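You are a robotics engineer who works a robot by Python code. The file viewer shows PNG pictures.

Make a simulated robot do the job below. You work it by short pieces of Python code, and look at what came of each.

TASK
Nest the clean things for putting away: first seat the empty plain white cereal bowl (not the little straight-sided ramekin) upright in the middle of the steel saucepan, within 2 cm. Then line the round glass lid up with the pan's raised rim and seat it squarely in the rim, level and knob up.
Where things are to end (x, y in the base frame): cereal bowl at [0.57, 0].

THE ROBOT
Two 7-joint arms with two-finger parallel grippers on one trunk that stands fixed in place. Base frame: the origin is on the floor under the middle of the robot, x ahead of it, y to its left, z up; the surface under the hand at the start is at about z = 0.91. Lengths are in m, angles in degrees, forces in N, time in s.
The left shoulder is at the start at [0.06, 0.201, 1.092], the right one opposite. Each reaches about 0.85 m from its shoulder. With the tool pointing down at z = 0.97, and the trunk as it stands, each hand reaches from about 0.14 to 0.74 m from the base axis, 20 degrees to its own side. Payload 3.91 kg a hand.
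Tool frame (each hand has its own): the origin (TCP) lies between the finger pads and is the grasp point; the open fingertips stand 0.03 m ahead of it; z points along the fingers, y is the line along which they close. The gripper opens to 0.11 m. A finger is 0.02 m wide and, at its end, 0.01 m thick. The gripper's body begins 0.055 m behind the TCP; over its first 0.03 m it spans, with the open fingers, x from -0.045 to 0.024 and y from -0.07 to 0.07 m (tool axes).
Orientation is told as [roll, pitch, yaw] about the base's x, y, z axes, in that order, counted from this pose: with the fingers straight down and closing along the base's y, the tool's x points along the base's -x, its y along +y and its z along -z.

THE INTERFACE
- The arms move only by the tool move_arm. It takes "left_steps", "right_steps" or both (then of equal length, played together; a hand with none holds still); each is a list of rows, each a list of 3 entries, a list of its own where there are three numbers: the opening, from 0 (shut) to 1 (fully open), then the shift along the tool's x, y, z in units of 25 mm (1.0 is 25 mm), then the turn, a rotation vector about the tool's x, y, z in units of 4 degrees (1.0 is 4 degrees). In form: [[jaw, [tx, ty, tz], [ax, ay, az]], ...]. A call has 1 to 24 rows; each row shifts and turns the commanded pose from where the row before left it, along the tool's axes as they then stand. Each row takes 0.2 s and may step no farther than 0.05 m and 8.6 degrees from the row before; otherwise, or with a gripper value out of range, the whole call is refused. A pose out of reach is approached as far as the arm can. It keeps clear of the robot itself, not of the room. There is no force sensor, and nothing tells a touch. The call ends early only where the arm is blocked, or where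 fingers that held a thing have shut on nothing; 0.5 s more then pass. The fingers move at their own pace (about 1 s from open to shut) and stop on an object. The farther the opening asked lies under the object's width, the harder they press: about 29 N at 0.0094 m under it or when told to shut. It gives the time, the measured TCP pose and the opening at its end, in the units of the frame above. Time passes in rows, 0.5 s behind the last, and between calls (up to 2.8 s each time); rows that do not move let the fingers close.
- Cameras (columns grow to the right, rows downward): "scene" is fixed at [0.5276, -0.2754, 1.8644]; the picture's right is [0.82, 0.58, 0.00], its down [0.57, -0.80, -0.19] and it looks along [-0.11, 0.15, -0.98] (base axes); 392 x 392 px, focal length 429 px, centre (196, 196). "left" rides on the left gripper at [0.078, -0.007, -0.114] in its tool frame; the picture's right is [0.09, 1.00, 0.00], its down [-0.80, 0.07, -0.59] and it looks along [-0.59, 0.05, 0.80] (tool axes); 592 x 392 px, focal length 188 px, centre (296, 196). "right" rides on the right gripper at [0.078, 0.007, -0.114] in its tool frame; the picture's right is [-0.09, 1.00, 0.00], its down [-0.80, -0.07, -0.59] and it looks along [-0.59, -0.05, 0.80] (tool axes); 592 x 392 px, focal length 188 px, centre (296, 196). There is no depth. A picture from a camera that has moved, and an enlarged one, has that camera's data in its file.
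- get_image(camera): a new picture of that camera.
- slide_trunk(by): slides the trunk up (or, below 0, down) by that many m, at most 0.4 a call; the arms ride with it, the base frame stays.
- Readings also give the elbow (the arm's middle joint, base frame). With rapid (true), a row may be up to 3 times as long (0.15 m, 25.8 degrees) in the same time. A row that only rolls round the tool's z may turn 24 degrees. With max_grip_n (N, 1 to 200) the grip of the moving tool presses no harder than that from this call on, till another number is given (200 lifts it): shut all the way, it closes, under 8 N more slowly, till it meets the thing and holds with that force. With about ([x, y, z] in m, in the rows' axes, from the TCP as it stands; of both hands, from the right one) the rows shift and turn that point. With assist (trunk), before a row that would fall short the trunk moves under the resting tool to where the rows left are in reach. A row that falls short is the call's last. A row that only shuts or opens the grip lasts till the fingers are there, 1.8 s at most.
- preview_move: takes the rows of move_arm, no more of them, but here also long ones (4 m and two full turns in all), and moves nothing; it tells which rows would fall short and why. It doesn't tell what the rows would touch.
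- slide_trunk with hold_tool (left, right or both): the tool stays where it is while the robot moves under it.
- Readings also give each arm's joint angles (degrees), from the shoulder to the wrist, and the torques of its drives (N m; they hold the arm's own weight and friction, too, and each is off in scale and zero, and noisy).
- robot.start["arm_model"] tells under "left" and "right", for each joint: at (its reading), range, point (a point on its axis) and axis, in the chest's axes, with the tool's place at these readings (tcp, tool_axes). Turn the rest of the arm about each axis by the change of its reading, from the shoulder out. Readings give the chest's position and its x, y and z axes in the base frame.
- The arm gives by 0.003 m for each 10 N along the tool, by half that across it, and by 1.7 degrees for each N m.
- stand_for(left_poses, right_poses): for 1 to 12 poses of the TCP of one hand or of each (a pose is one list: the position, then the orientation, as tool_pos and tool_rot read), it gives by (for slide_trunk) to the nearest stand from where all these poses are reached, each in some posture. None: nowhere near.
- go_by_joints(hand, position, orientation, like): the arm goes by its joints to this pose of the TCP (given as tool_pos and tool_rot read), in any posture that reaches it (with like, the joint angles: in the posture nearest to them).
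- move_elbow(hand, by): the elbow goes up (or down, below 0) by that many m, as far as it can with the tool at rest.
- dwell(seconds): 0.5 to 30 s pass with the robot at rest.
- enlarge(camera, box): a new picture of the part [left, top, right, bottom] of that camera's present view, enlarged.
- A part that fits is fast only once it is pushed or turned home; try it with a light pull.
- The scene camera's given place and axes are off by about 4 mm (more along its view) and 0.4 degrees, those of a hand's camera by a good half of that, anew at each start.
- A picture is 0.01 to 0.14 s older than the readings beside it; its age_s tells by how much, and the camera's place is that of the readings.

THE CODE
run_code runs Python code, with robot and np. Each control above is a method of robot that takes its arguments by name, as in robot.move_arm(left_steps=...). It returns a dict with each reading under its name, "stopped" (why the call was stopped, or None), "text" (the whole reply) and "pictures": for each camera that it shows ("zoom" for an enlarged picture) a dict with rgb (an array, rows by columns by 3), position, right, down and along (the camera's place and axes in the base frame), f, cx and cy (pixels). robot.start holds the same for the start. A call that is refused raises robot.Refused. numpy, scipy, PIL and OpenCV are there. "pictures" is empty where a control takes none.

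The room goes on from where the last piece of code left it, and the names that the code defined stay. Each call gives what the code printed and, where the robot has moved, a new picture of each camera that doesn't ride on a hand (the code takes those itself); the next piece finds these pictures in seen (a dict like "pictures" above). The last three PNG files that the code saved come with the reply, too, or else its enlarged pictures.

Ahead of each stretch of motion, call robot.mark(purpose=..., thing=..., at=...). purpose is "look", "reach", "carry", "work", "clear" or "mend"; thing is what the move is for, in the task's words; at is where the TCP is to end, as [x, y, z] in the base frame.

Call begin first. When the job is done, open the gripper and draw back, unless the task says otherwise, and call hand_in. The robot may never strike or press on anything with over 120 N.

Request:
begin()

```text
The code runs in /workdir/runs/start0.
time: 0.0
left_tool_pos: [0.364, 0.099, 1.2329]
left_tool_rot: [0.1, 0.0, 0.0]
left_grip_width: 0.1102
left_joint angles: [-35.1, 10.5, 0.2, 87.2, -16.3, 94.0, 35.8]
left_joint torques: [-2.35, -4.99, 2.05, -6.78, 0.05, 0.01, 0.05]
left_elbow: [0.1078, 0.2847, 1.4178]
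right_tool_pos: [0.3765, -0.2388, 1.2324]
right_tool_rot: [0.0, 0.2, 0.1]
right_grip_width: 0.1099
right_joint angles: [-11.9, 2.2, 3.1, 87.7, -19.5, 95.2, 14.0]
right_joint torques: [-1.99, -5.75, 3.03, -5.71, 0.04, -0.04, -0.03]
right_elbow: [0.0728, -0.3171, 1.4111]
trunk travel left (down, up): [-0.536, 0.054]
chest position: [0.0004, -0.0006, 1.091]
chest axes: [[1.0, -0.0002, -0.0012], [0.0002, 1.0, 0.0003], [0.0012, -0.0003, 1.0]]
at 0 s; pictures: scene
```

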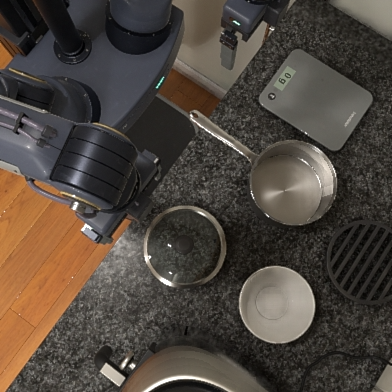

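```python
from PIL import Image
import json
print({k:(v if k not in('pictures','text') else None) for k,v in robot.start.items()})
def save(p,name,s=1):
    im=Image.fromarray(p['rgb'])
    if s!=1: im=im.resize((int(im.width*s),int(im.height*s)),Image.LANCZOS)
    im.save(name)
sc=robot.get_image(camera='scene')['pictures']['scene']
print({k:v for k,v in sc.items() if k!='rgb'})
L=robot.get_image(camera='left')['pictures']['left']
R=robot.get_image(camera='right')['pictures']['right']
save(sc,'sc.png',2.5);save(L,'L.png',2);save(R,'R.png',2)
```

```text
{'stopped': None, 'text': None, 'time': 0.0, 'left_tool_pos': [0.364, 0.099, 1.2329], 'left_tool_rot': [0.1, 0.0, 0.0], 'left_grip_width': 0.1102, 'left_joint angles': [-35.1, 10.5, 0.2, 87.2, -16.3, 94.0, 35.8], 'left_joint torques': [-2.35, -4.99, 2.05, -6.78, 0.05, 0.01, 0.05], 'left_elbow': [0.1078, 0.2847, 1.4178], 'right_tool_pos': [0.3765, -0.2388, 1.2324], 'right_tool_rot': [0.0, 0.2, 0.1], 'right_grip_width': 0.1099, 'right_joint angles': [-11.9, 2.2, 3.1, 87.7, -19.5, 95.2, 14.0], 'right_joint torques': [-1.99, -5.75, 3.03, -5.71, 0.04, -0.04, -0.03], 'right_elbow': [0.0728, -0.3171, 1.4111], 'trunk travel left (down, up)': [-0.536, 0.054], 'chest position': [0.0004, -0.0006, 1.091], 'chest axes': [[1.0, -0.0002, -0.0012], [0.0002, 1.0, 0.0003], [0.0012, -0.0003, 1.0]], 'pictures': None, 'arm_model': {'left': {'at': [-35.14, 10.5, 0.18, 87.23, -16.32, 94.01, 35.83], 'range': [[-129.0, 129.0], [-84.0, 118.0], [-147.0, 147.0], [2.0, 152.0], [-164.0, 164.0], [-115.0, 115.0], [-172.0, 172.0]], 'point': [[0.0589, 0.1465, -0.1509], [0.0587, 0.2017, 0.0002], [0.0737, 0.226, 0.0976], [0.1086, 0.2825, 0.3246], [0.1894, 0.2242, 0.3317], [0.3609, 0.1002, 0.3469], [0.361, 0.1002, 0.2769]], 'axis': [[-0.0011, 0.3432, 0.9393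], [0.5759, 0.7681, -0.2799], [-0.1478, -0.2389, -0.9597], [0.5784, 0.7663, -0.2799], [-0.8085, 0.5842, -0.0713], [0.5857, 0.8105, 0.0005], [-0.0013, 0.0003, 1.0]], 'slides': [False, False, False, False, False, False, False], 'tcp': [0.3612, 0.1001, 0.1419], 'tool_axes': [[-1.0, 0.0004, -0.0013], [0.0004, 1.0, -0.0003], [0.0013, -0.0003, -1.0]]}, 'right': {'at': [-11.88, 2.22, 3.05, 87.68, -19.53, 95.16, 14.04], 'range': [[-129.0, 129.0], [-84.0, 118.0], [-147.0, 147.0], [2.0, 152.0], [-164.0, 164.0], [-115.0, 115.0], [-172.0, 172.0]], 'point': [[0.0589, -0.1459, -0.1508], [0.0587, -0.2011, 0.0004], [0.0624, -0.235, 0.0958], [0.0711, -0.3143, 0.3186], [0.1676, -0.2902, 0.3277], [0.3725, -0.239, 0.3471], [0.3726, -0.239, 0.2771]], 'axis': [[0.0011, 0.3426, -0.9395], [-0.2062, 0.9194, 0.335], [0.0368, -0.3349, 0.9416], [-0.258, 0.907, 0.3327], [0.9661, 0.2414, 0.0912], [-0.2424, 0.9702, -0.0002], [0.0012, 0.0001, -1.0]], 'slides': [False, False, False, False, False, False, False], 'tcp': [0.3728, -0.239, 0.1421], 'tool_axes': [[-1.0, 0.0002, -0.0012], [0.0002, 1.0, 0.0001], [0.0012, 0.0001, -1.0]]}}}
{'position': array([ 0.5276, -0.2754,  1.8644]), 'right': array([0.8154, 0.5789, 0.    ]), 'down': array([ 0.5688, -0.8011, -0.186 ]), 'along': array([-0.1077,  0.1517, -0.9825]), 'f': 429.4, 'cx': 196.0, 'cy': 196.0, 'age_s': 0.078}
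at 0 s; pictures: sc.png, L.png, R.png
```

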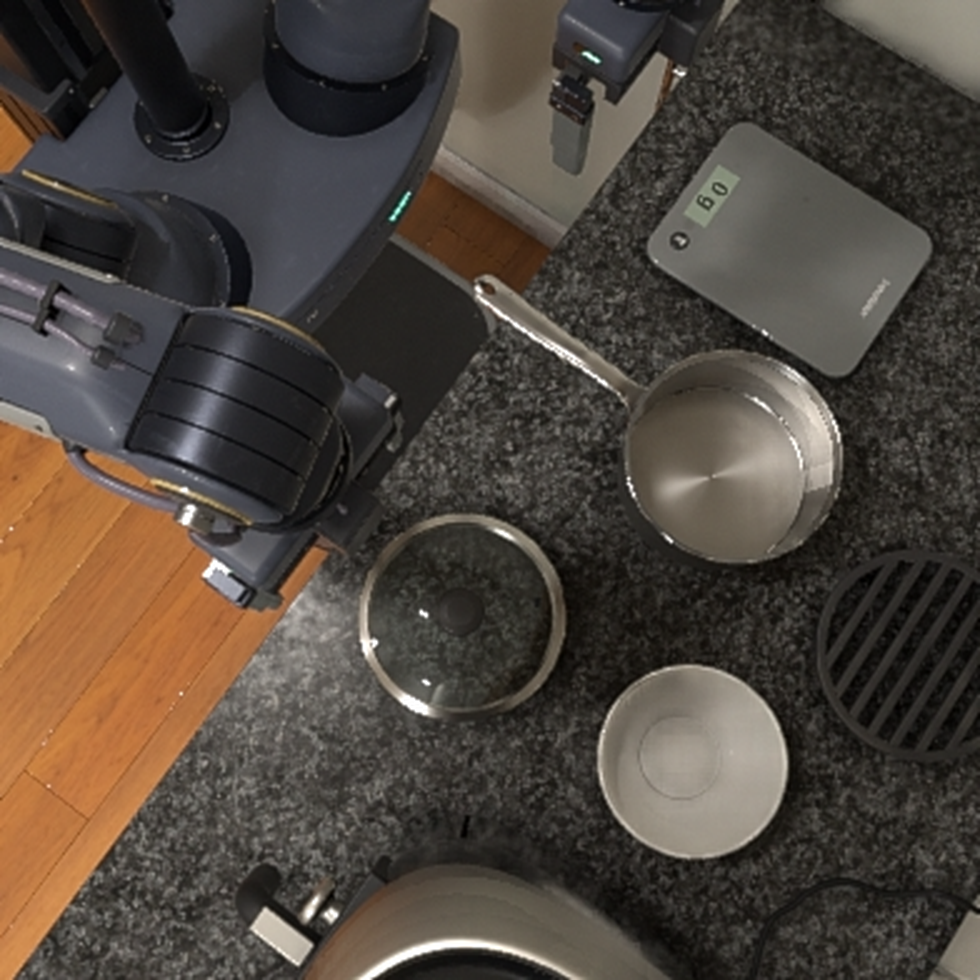

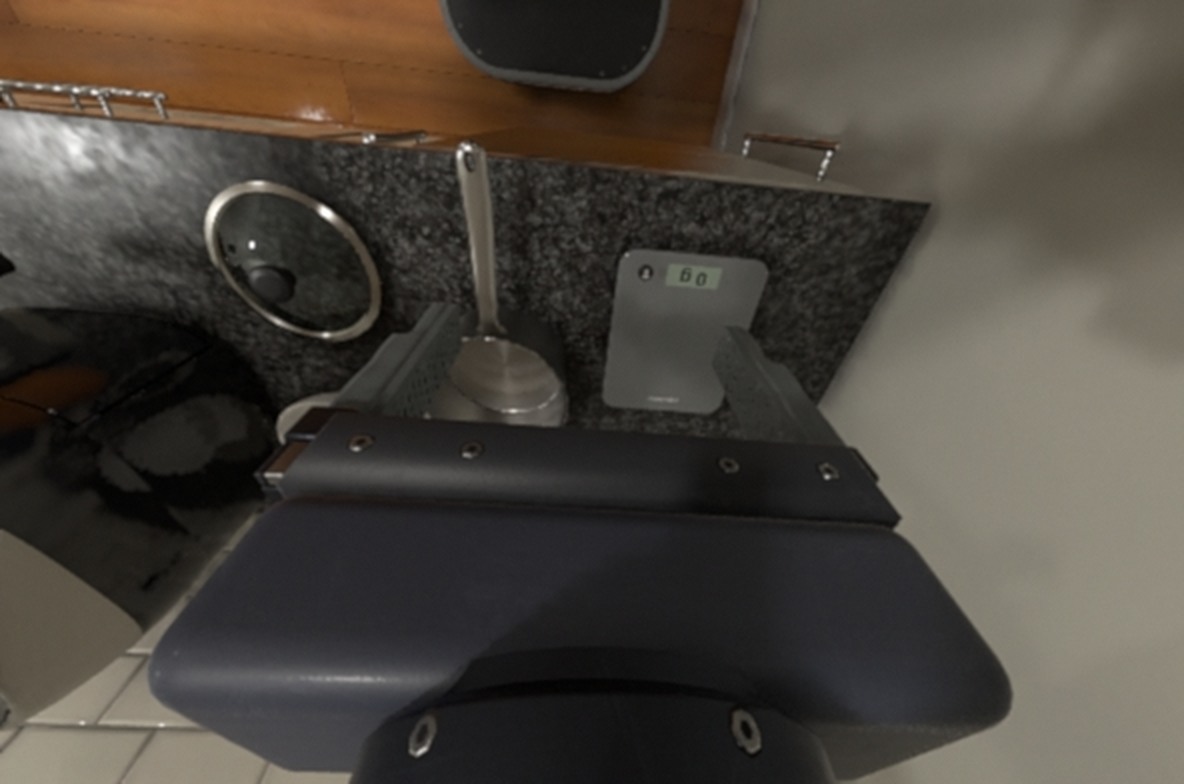

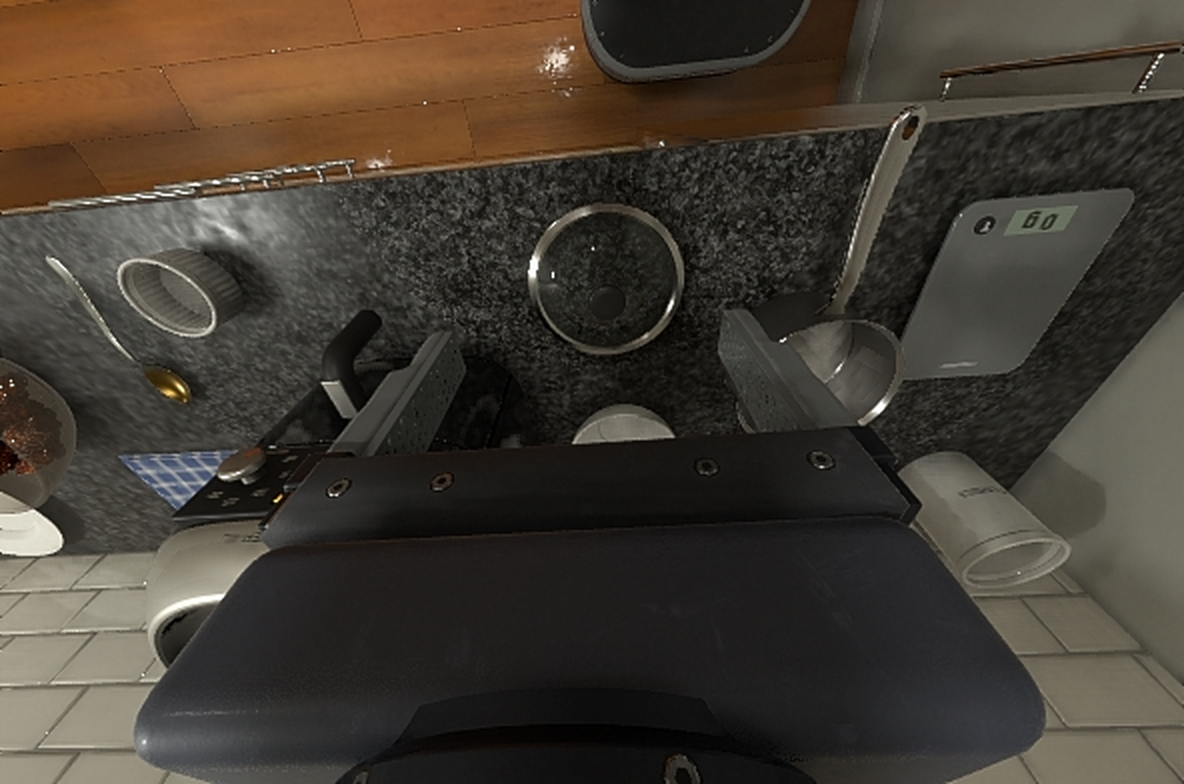

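```python
def zoom(cam,box,name):
    p=robot.enlarge(camera=cam,box=box)['pictures']['zoom']
    save(p,name); 
    print(name,p['rgb'].shape,{k:v for k,v in p.items() if k!='rgb'})
    return p
zp=zoom('scene',[238,128,348,238],'zp.png')
zb=zoom('scene',[228,254,328,354],'zb.png')
zl=zoom('scene',[135,196,235,296],'zl.png')
for p in (L,R): print({k:v for k,v in p.items() if k!='rgb'})
```

```text
zp.png (392, 392, 3) {'position': array([ 0.5276, -0.2754,  1.8644]), 'right': array([0.8154, 0.5789, 0.    ]), 'down': array([ 0.5688, -0.8011, -0.186 ]), 'along': array([-0.1077,  0.1517, -0.9825]), 'f': 1530.3, 'cx': -149.7, 'cy': 242.3, 'age_s': 0.078}
zb.png (392, 392, 3) {'position': array([ 0.5276, -0.2754,  1.8644]), 'right': array([0.8154, 0.5789, 0.    ]), 'down': array([ 0.5688, -0.8011, -0.186 ]), 'along': array([-0.1077,  0.1517, -0.9825]), 'f': 1683.4, 'cx': -125.4, 'cy': -227.4, 'age_s': 0.078}
zl.png (392, 392, 3) {'position': array([ 0.5276, -0.2754,  1.8644]), 'right': array([0.8154, 0.5789, 0.    ]), 'down': array([ 0.5688, -0.8011, -0.186 ]), 'along': array([-0.1077,  0.1517, -0.9825]), 'f': 1683.4, 'cx': 239.1, 'cy': 0.0, 'age_s': 0.078}
{'position': array([0.2865, 0.0932, 1.3468]), 'right': array([-8.95e-02,  9.96e-01,  3.00e-04]), 'down': array([0.8015, 0.0718, 0.5937]), 'along': array([ 0.5913,  0.0534, -0.8046]), 'f': 188.2, 'cx': 296.0, 'cy': 196.0, 'age_s': 0.029}
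{'position': array([ 0.2987, -0.2336,  1.3475]), 'right': array([0.089 , 0.996 , 0.0011]), 'down': array([ 0.8008, -0.0723,  0.5947]), 'along': array([ 0.5924, -0.052 , -0.8039]), 'f': 188.2, 'cx': 296.0, 'cy': 196.0, 'age_s': 0.02}
at 0 s; pictures: zp.png, zb.png, zl.png
```

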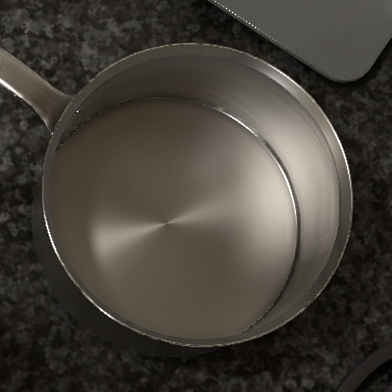

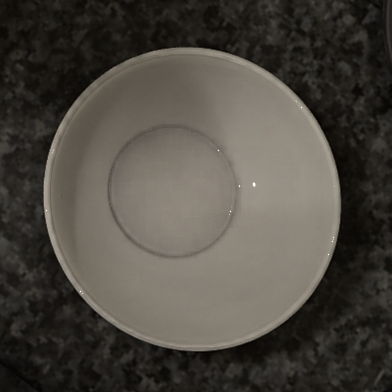

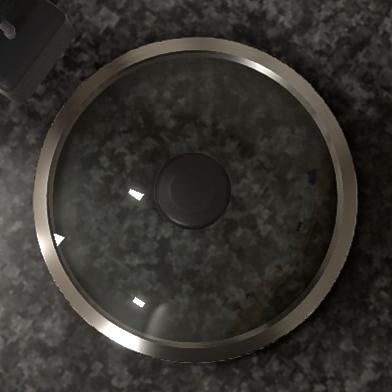

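```python
rl=zoom('right',[255,90,355,190],'rl.png')
rp=zoom('right',[360,130,460,230],'rp.png')
ll=zoom('left',[95,80,200,185],'ll.png')
save(rl,'rl.png',2);save(rp,'rp.png',2);save(ll,'ll.png',2)
```

```text
rl.png (392, 592, 3) {'position': array([ 0.2987, -0.2336,  1.3475]), 'right': array([0.089 , 0.996 , 0.0011]), 'down': array([ 0.8008, -0.0723,  0.5947]), 'along': array([ 0.5924, -0.052 , -0.8039]), 'f': 737.6, 'cx': 260.7, 'cy': 415.5, 'age_s': 0.02}
rp.png (392, 592, 3) {'position': array([ 0.2987, -0.2336,  1.3475]), 'right': array([0.089 , 0.996 , 0.0011]), 'down': array([ 0.8008, -0.0723,  0.5947]), 'along': array([ 0.5924, -0.052 , -0.8039]), 'f': 737.6, 'cx': -150.9, 'cy': 258.7, 'age_s': 0.02}
ll.png (392, 592, 3) {'position': array([0.2865, 0.0932, 1.3468]), 'right': array([-8.95e-02,  9.96e-01,  3.00e-04]), 'down': array([0.8015, 0.0718, 0.5937]), 'along': array([ 0.5913,  0.0534, -0.8046]), 'f': 702.4, 'cx': 850.4, 'cy': 433.1, 'age_s': 0.029}
at 0 s; pictures: rl.png, rp.png, ll.png
```

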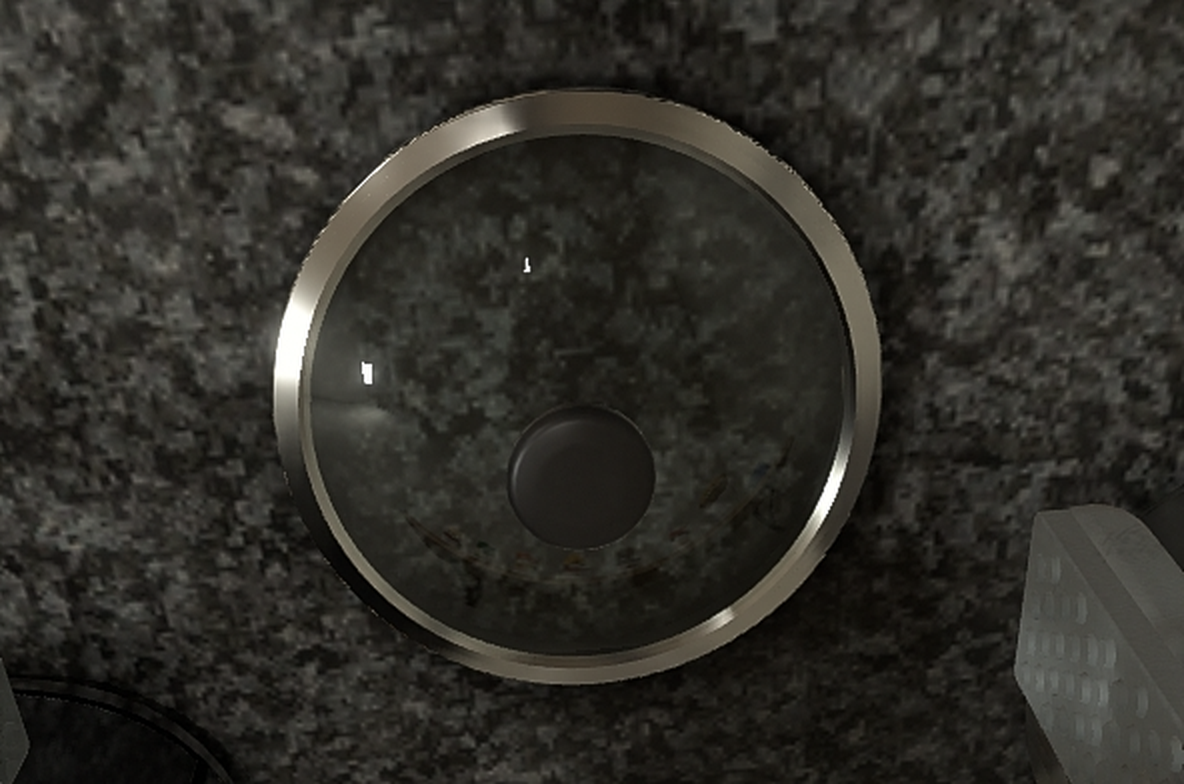

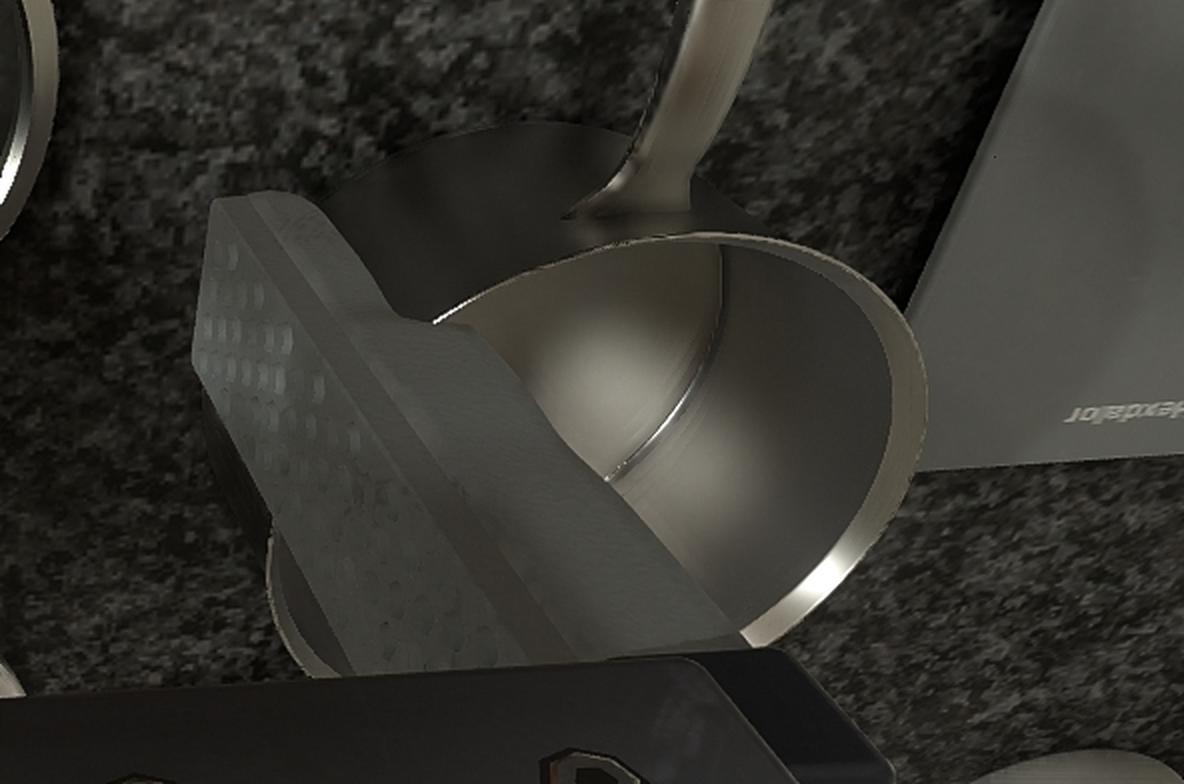

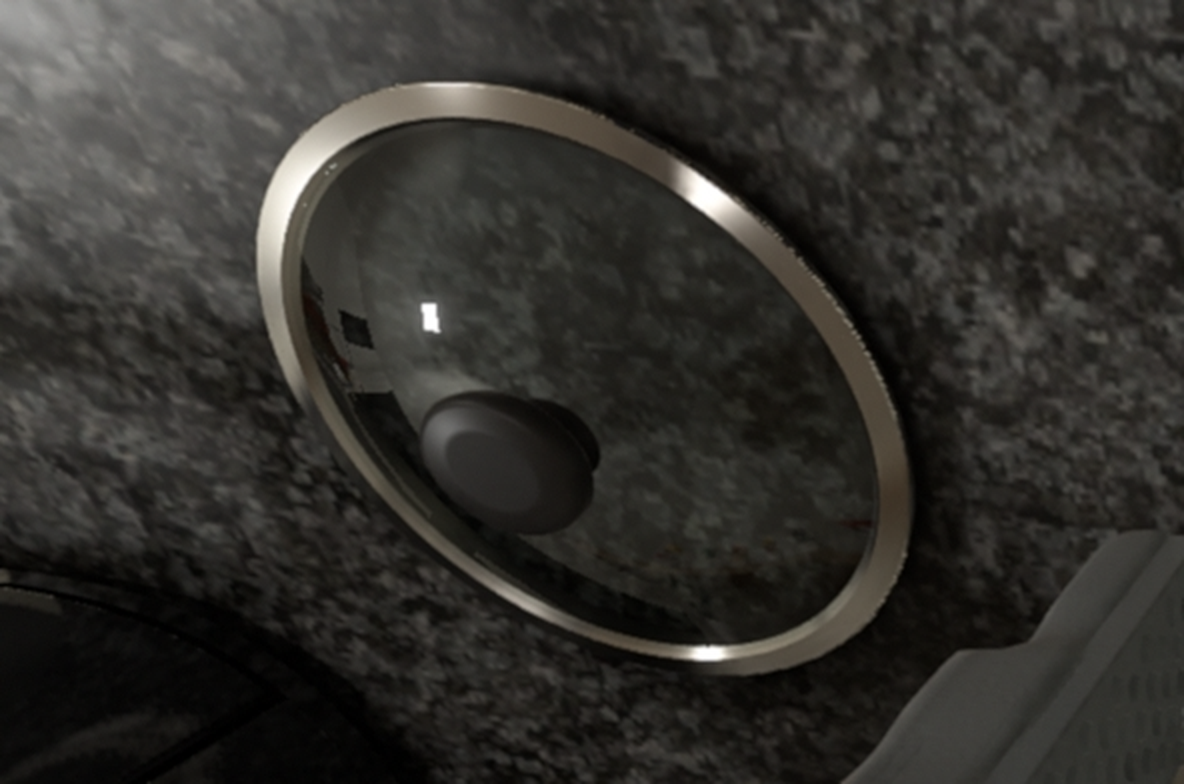

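```python
save(zp,'zp.png',2.5);save(zb,'zb.png',2.5);save(zl,'zl.png',2.5)
```

```text
at 0 s; pictures: zp.png, zb.png, zl.png
```

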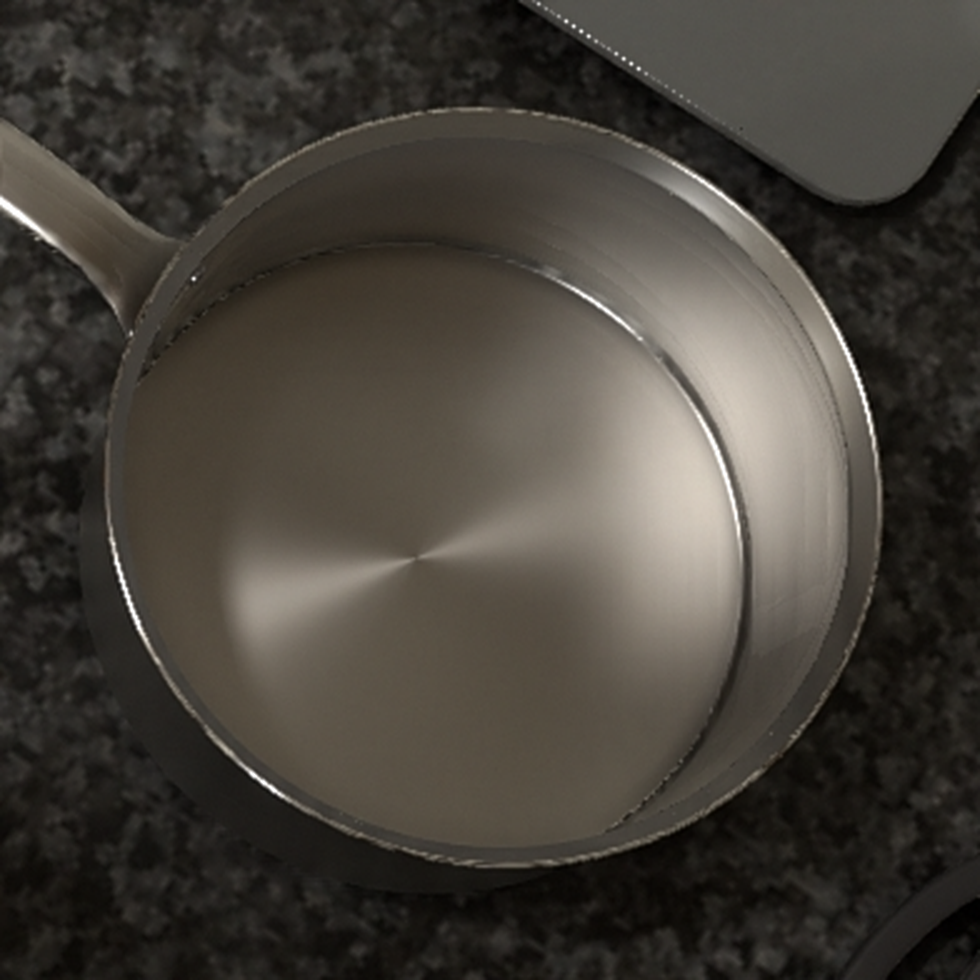

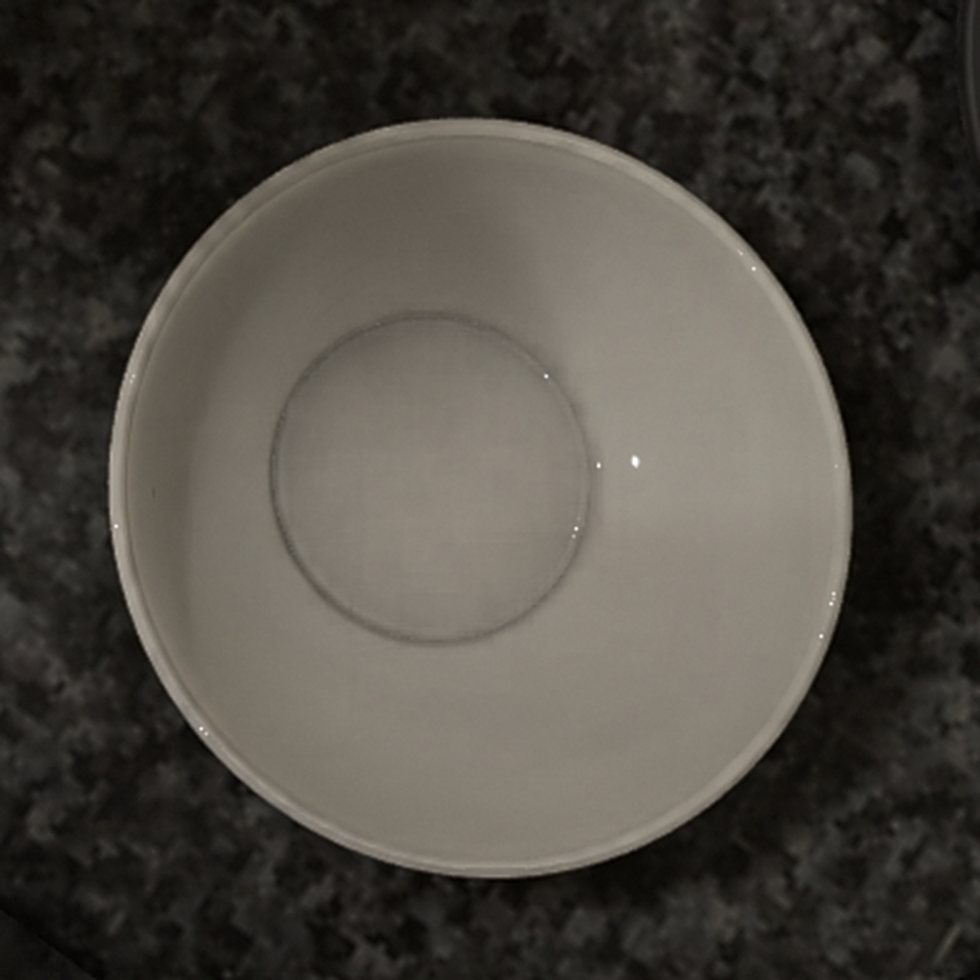

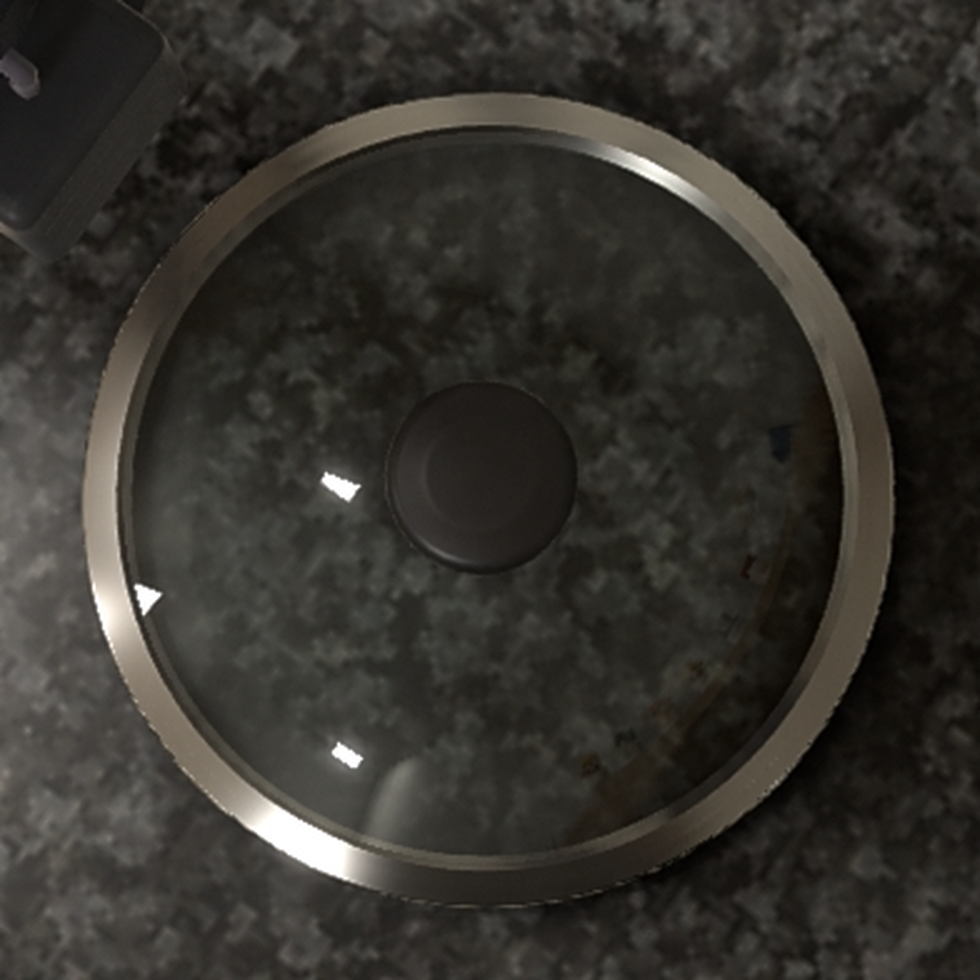

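```python
from scipy.optimize import least_squares
def ray(p,u,v,s=1):
    d=p['along']+p['right']*(u/s-p['cx'])/p['f']+p['down']*(v/s-p['cy'])/p['f']
    return np.array(p['position']),d/np.linalg.norm(d)
def onz(p,u,v,z,s=1):
    o,d=ray(p,u,v,s); return o+d*(z-o[2])/d[2]
def proj(p,X,s=1):
    d=np.array(X)-p['position']; z=d@p['along']
    return np.stack([(p['cx']+p['f']*(d@p['right'])/z)*s,(p['cy']+p['f']*(d@p['down'])/z)*s],-1)
def fitc(views,x0,z=None):
    def res(x):
        zz=x[3] if z is None else z
        r=[]
        for p,s,pts in views:
            for u,v in pts:
                X=onz(p,u,v,zz,s); r.append(np.hypot(X[0]-x[0],X[1]-x[1])-x[2])
        return np.array(r)
    f=least_squares(res,x0 if z is None else x0[:3])
    return np.round(f.x,4),np.round(np.std(f.fun),4)
def tri(obs):
    A=np.zeros((3,3));b=np.zeros(3)
    for p,u,v,s in obs:
        o,d=ray(p,u,v,s);M=np.eye(3)-np.outer(d,d);A+=M;b+=M@o
    X=np.linalg.solve(A,b)
    return np.round(X,4),[round(float(np.linalg.norm(np.cross(X-ray(p,u,v,s)[0],ray(p,u,v,s)[1]))),4) for p,u,v,s in obs]
lid_s=[(490,92),(82,500),(894,500),(490,908),(200,214),(776,788),(300,866),(700,152)]
lid_r=[(590,88),(274,390),(881,370),(575,684),(380,168),(790,166),(800,582)]
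lid_l=[(450,82),(257,250),(913,510),(740,675),(700,168),(500,594),(850,322),(350,460)]
print('lid',fitc([(zl,2.5,lid_s),(rl,2,lid_r),(ll,2,lid_l)],[.46,-.23,.09,.92]))
print('lid hands',fitc([(rl,2,lid_r),(ll,2,lid_l)],[.46,-.23,.09,.92]))
for z in(.91,.92):
  for v in [(zl,2.5,lid_s),(rl,2,lid_r),(ll,2,lid_l)]: print(z,fitc([v],[.46,-.23,.09,.92],z))
kn_s=[(386,478),(578,478),(482,381),(482,574)]
kn_r=[(508,478),(656,474),(582,405),(582,549)]
kn_l=[(420,440),(594,492),(480,391),(540,534)]
print('knob',fitc([(zl,2.5,kn_s),(rl,2,kn_r),(ll,2,kn_l)],[.46,-.23,.02,.96]))
print('knobtop',tri([(zl,481,477,2.5),(ll,490,470,2)]))
pan_s=[(480,106),(105,480),(883,490),(510,868),(240,190),(790,745),(250,778),(760,222)]
pan_r=[(700,232),(928,400),(434,322),(266,570),(310,675),(770,646),(880,540),(850,268),(560,262)]
print('pan',fitc([(zp,2.5,pan_s),(rp,2,pan_r)],[.57,0,.09,1.0]))
for z in (.91,.915,.92): print(onz(zp,417,558,z,2.5))
bowl_s=[(470,118),(109,490),(852,500),(490,878),(200,238),(200,742),(760,258),(760,754)]
for z in (.95,.96,.97,.98): print('bowl',z,fitc([(zb,2.5,bowl_s)],[.7,-.2,.08,1.0],z))
bb=[(425,312),(272,470),(592,480),(432,644)]
for z in (.915,.92): print('bowlb',z,fitc([(zb,2.5,bb)],[.7,-.2,.04,1.0],z))
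rb=zoom('right',[275,185,350,235],'rb.png');save(rb,'rb.png',2)
lb=zoom('left',[125,180,200,230],'lb.png');save(lb,'lb.png',2)
lp=zoom('left',[195,145,300,215],'lp.png');save(lp,'lp.png',2)
```

```text
lid (array([ 0.4669, -0.2336,  0.0921,  0.9082]), np.float64(0.0023))
lid hands (array([ 0.4635, -0.2305,  0.0906,  0.9138]), np.float64(0.002))
0.91 (array([ 0.4684, -0.2349,  0.0918]), np.float64(0.0002))
0.91 (array([ 0.4675, -0.231 ,  0.0924]), np.float64(0.0004))
0.91 (array([ 0.4627, -0.2338,  0.0909]), np.float64(0.0012))
0.92 (array([ 0.469 , -0.2353,  0.0908]), np.float64(0.0002))
0.92 (array([ 0.4637, -0.2311,  0.0903]), np.float64(0.0004))
0.92 (array([ 0.4586, -0.2263,  0.0888]), np.float64(0.0012))
knob (array([ 0.4659, -0.2335,  0.0213,  0.9543]), np.float64(0.0021))
knobtop (array([ 0.4659, -0.2361,  0.9572]), [0.0025, 0.0025])
pan (array([ 5.7810e-01, -2.0000e-04,  9.0400e-02,  1.0018e+00]), np.float64(0.0017))
[ 0.58002743 -0.00137343  0.91      ]
[ 0.57975277 -0.00280903  0.915     ]
[ 0.5794781  -0.00424463  0.92      ]
bowl 0.95 (array([ 0.6957, -0.2231,  0.0782]), np.float64(0.0003))
bowl 0.96 (array([ 0.6938, -0.2236,  0.0773]), np.float64(0.0003))
bowl 0.97 (array([ 0.692 , -0.2242,  0.0765]), np.float64(0.0003))
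bowl 0.98 (array([ 0.6901, -0.2248,  0.0756]), np.float64(0.0003))
bowlb 0.915 (array([ 0.6919, -0.2244,  0.0352]), np.float64(0.0002))
bowlb 0.92 (array([ 0.691 , -0.2247,  0.035 ]), np.float64(0.0002))
rb.png (392, 592, 3) {'position': array([ 0.2987, -0.2336,  1.3475]), 'right': array([0.089 , 0.996 , 0.0011]), 'down': array([ 0.8008, -0.0723,  0.5947]), 'along': array([ 0.5924, -0.052 , -0.8039]), 'f': 1475.1, 'cx': 166.6, 'cy': 86.2, 'age_s': 0.02}
lb.png (392, 592, 3) {'position': array([0.2865, 0.0932, 1.3468]), 'right': array([-8.95e-02,  9.96e-01,  3.00e-04]), 'down': array([0.8015, 0.0718, 0.5937]), 'along': array([ 0.5913,  0.0534, -0.8046]), 'f': 1475.1, 'cx': 1342.6, 'cy': 125.4, 'age_s': 0.029}
lp.png (392, 592, 3) {'position': array([0.2865, 0.0932, 1.3468]), 'right': array([-8.95e-02,  9.96e-01,  3.00e-04]), 'down': array([0.8015, 0.0718, 0.5937]), 'along': array([ 0.5913,  0.0534, -0.8046]), 'f': 1053.7, 'cx': 567.6, 'cy': 285.6, 'age_s': 0.029}
at 0 s; pictures: rb.png, lb.png, lp.png
```

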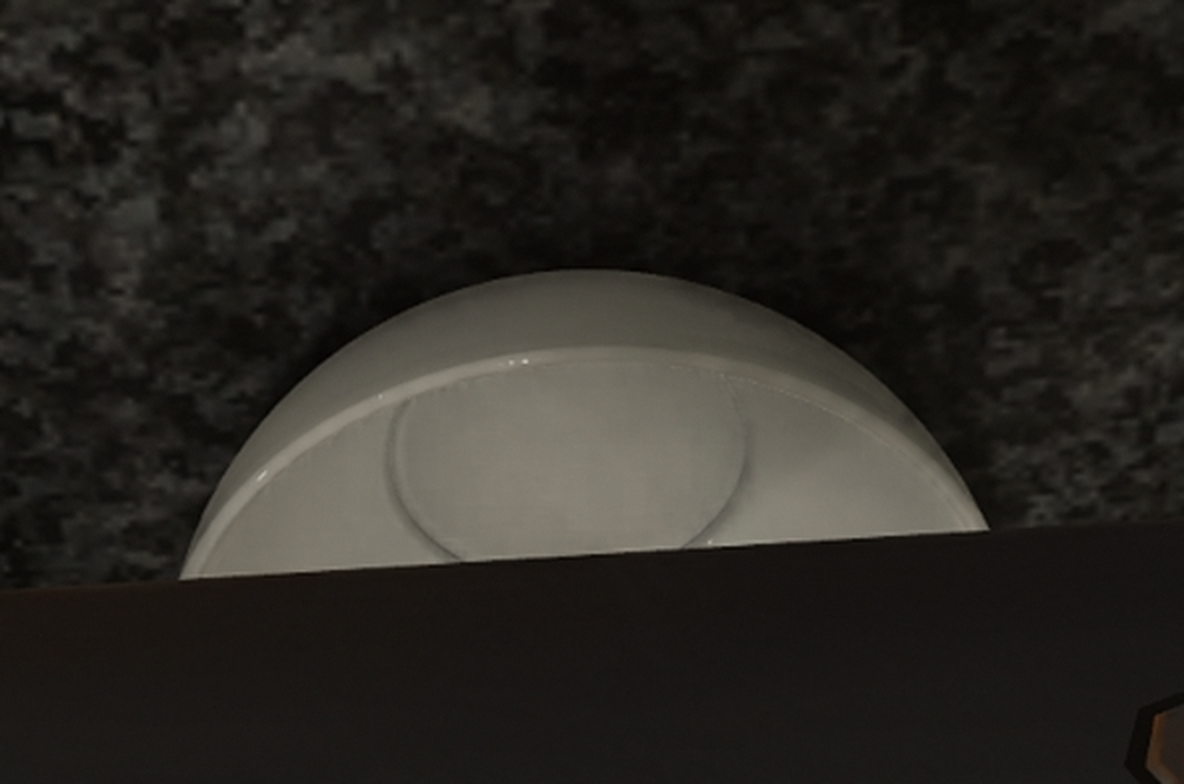

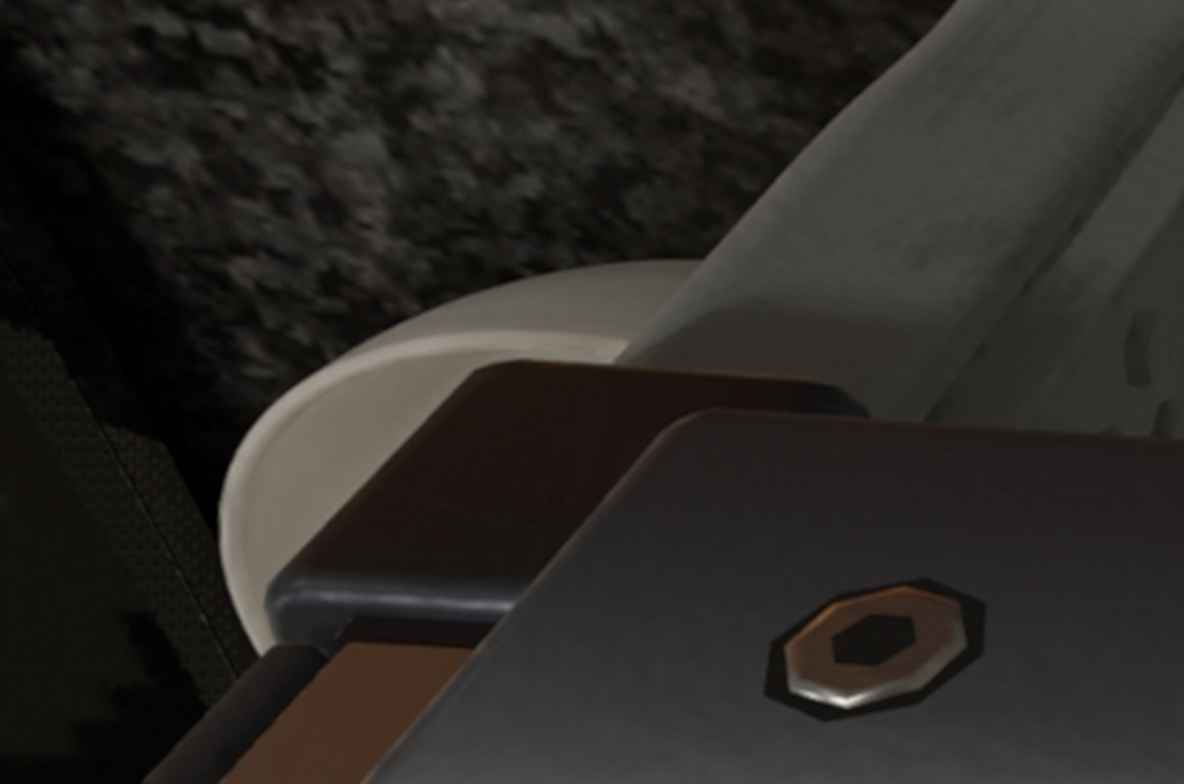

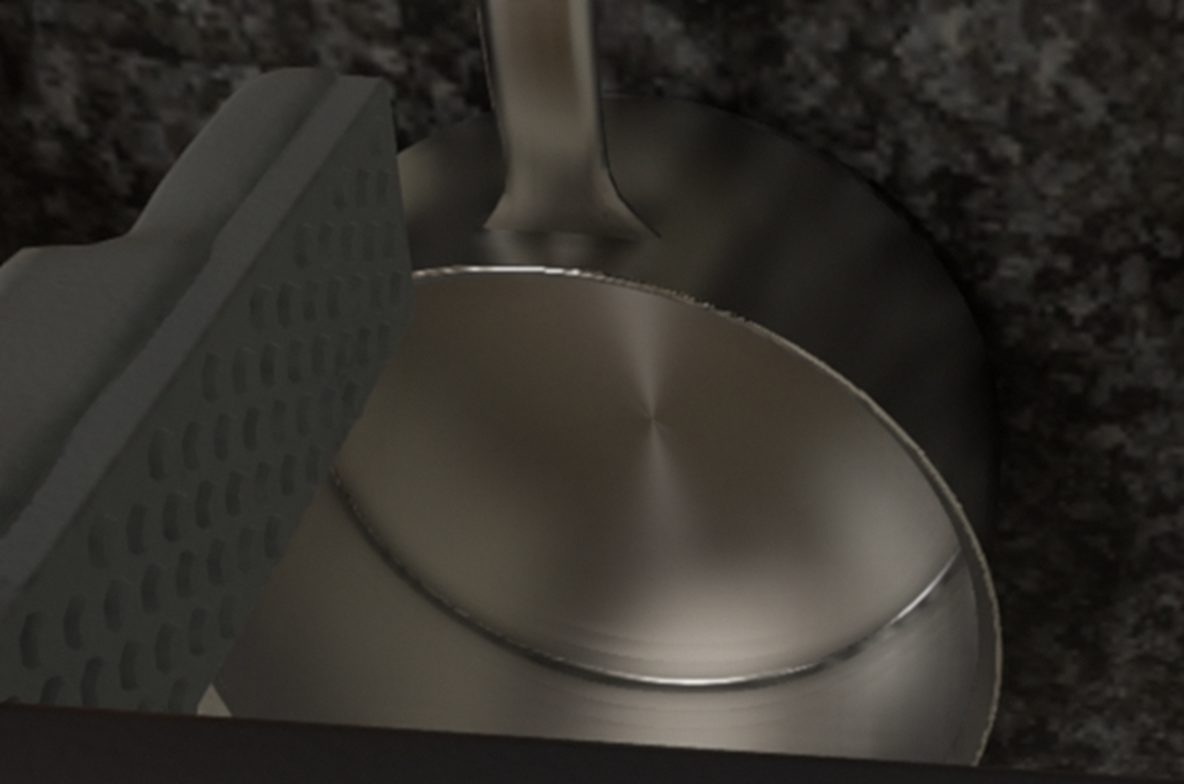

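```python
pan_l=[(420,270),(520,265),(700,300),(860,390),(960,506),(1002,660),(980,760)]
print('pan all',fitc([(zp,2.5,pan_s),(rp,2,pan_r),(lp,2,pan_l)],[.57,0,.09,1.0]))
print('pan hands',fitc([(rp,2,pan_r),(lp,2,pan_l)],[.57,0,.09,1.0]))
for z in(1.0,1.01):
  for v in [(zp,2.5,pan_s),(rp,2,pan_r),(lp,2,pan_l)]: print(z,fitc([v],[.57,0,.09,1.0],z))
print(tri([(zp,417,558,2.5),(lp,653,421,2)]))
for z in (.91,.915): print(onz(lp,653,421,z,2))
print('floor',fitc([(lp,2,[(335,480),(450,607),(690,684),(900,617),(955,553)])],[.57,0,.09,1],.914))
print('floor',fitc([(zp,2.5,[(400,243),(600,300),(745,520),(700,745),(610,830),(200,315)])],[.57,0,.09,1],.914))
print('step',fitc([(zp,2.5,[(480,138),(700,212),(848,490),(775,730),(300,181)])],[.57,0,.09,1],.993))
bowl_r=[(600,346),(400,386),(260,470),(190,570),(800,378),(920,450),(985,528)]
bowl_l=[(500,330),(350,358),(250,430),(219,520),(255,650),(600,335)]
print('bowl',fitc([(zb,2.5,bowl_s),(rb,2,bowl_r)],[.69,-.22,.077,.97]))
print('bowl',fitc([(zb,2.5,bowl_s),(rb,2,bowl_r),(lb,2,bowl_l)],[.69,-.22,.077,.97]))
print('bowlb',fitc([(zb,2.5,bb),(rb,2,[(388,460),(750,440),(460,558),(690,545),(725,375),(405,402)])],[.69,-.22,.035,.92]))
z1=zoom('scene',[90,290,300,392],'z1.png');save(z1,'z1.png',2.5)
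z2=zoom('scene',[280,200,392,392],'z2.png');save(z2,'z2.png',2.5)
z3=zoom('right',[60,130,280,340],'z3.png');save(z3,'z3.png',2)
```

```text
pan all (array([0.5774, 0.001 , 0.0912, 0.999 ]), np.float64(0.0027))
pan hands (array([0.5736, 0.0011, 0.0905, 1.0025]), np.float64(0.0023))
1.0 (array([ 0.5794, -0.0018,  0.0901]), np.float64(0.0003))
1.0 (array([0.5783, 0.0029, 0.0907]), np.float64(0.0004))
1.0 (array([0.5706, 0.0012, 0.0893]), np.float64(0.0001))
1.01 (array([ 0.5788, -0.0049,  0.0891]), np.float64(0.0003))
1.01 (array([ 0.5702, -0.0039,  0.0881]), np.float64(0.0004))
1.01 (array([0.5624, 0.0038, 0.0867]), np.float64(0.0001))
(array([ 5.795e-01, -2.000e-04,  9.013e-01]), [0.0016, 0.0016])
[5.72541958e-01 5.70325613e-04 9.10000000e-01]
[0.56926767 0.00163065 0.915     ]
floor (array([0.5706, 0.0008, 0.0819]), np.float64(0.0001))
floor (array([ 0.5805, -0.0018,  0.0831]), np.float64(0.0004))
step (array([ 0.5795, -0.0024,  0.0854]), np.float64(0.0005))
bowl (array([ 0.6917, -0.2233,  0.0763,  0.9715]), np.float64(0.0009))
bowl (array([ 0.6908, -0.2238,  0.0768,  0.9704]), np.float64(0.0021))
bowlb (array([ 0.6925, -0.2223,  0.0355,  0.9121]), np.float64(0.0011))
z1.png (392, 392, 3) {'position': array([ 0.5276, -0.2754,  1.8644]), 'right': array([0.8154, 0.5789, 0.    ]), 'down': array([ 0.5688, -0.8011, -0.186 ]), 'along': array([-0.1077,  0.1517, -0.9825]), 'f': 801.6, 'cx': 197.9, 'cy': 26.1, 'age_s': 0.078}
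z2.png (392, 392, 3) {'position': array([ 0.5276, -0.2754,  1.8644]), 'right': array([0.8154, 0.5789, 0.    ]), 'down': array([ 0.5688, -0.8011, -0.186 ]), 'along': array([-0.1077,  0.1517, -0.9825]), 'f': 876.8, 'cx': -8.2, 'cy': -8.2, 'age_s': 0.078}
z3.png (392, 592, 3) {'position': array([ 0.2987, -0.2336,  1.3475]), 'right': array([0.089 , 0.996 , 0.0011]), 'down': array([ 0.8008, -0.0723,  0.5947]), 'along': array([ 0.5924, -0.052 , -0.8039]), 'f': 351.2, 'cx': 531.2, 'cy': 123.2, 'age_s': 0.02}
at 0 s; pictures: z1.png, z2.png, z3.png
```

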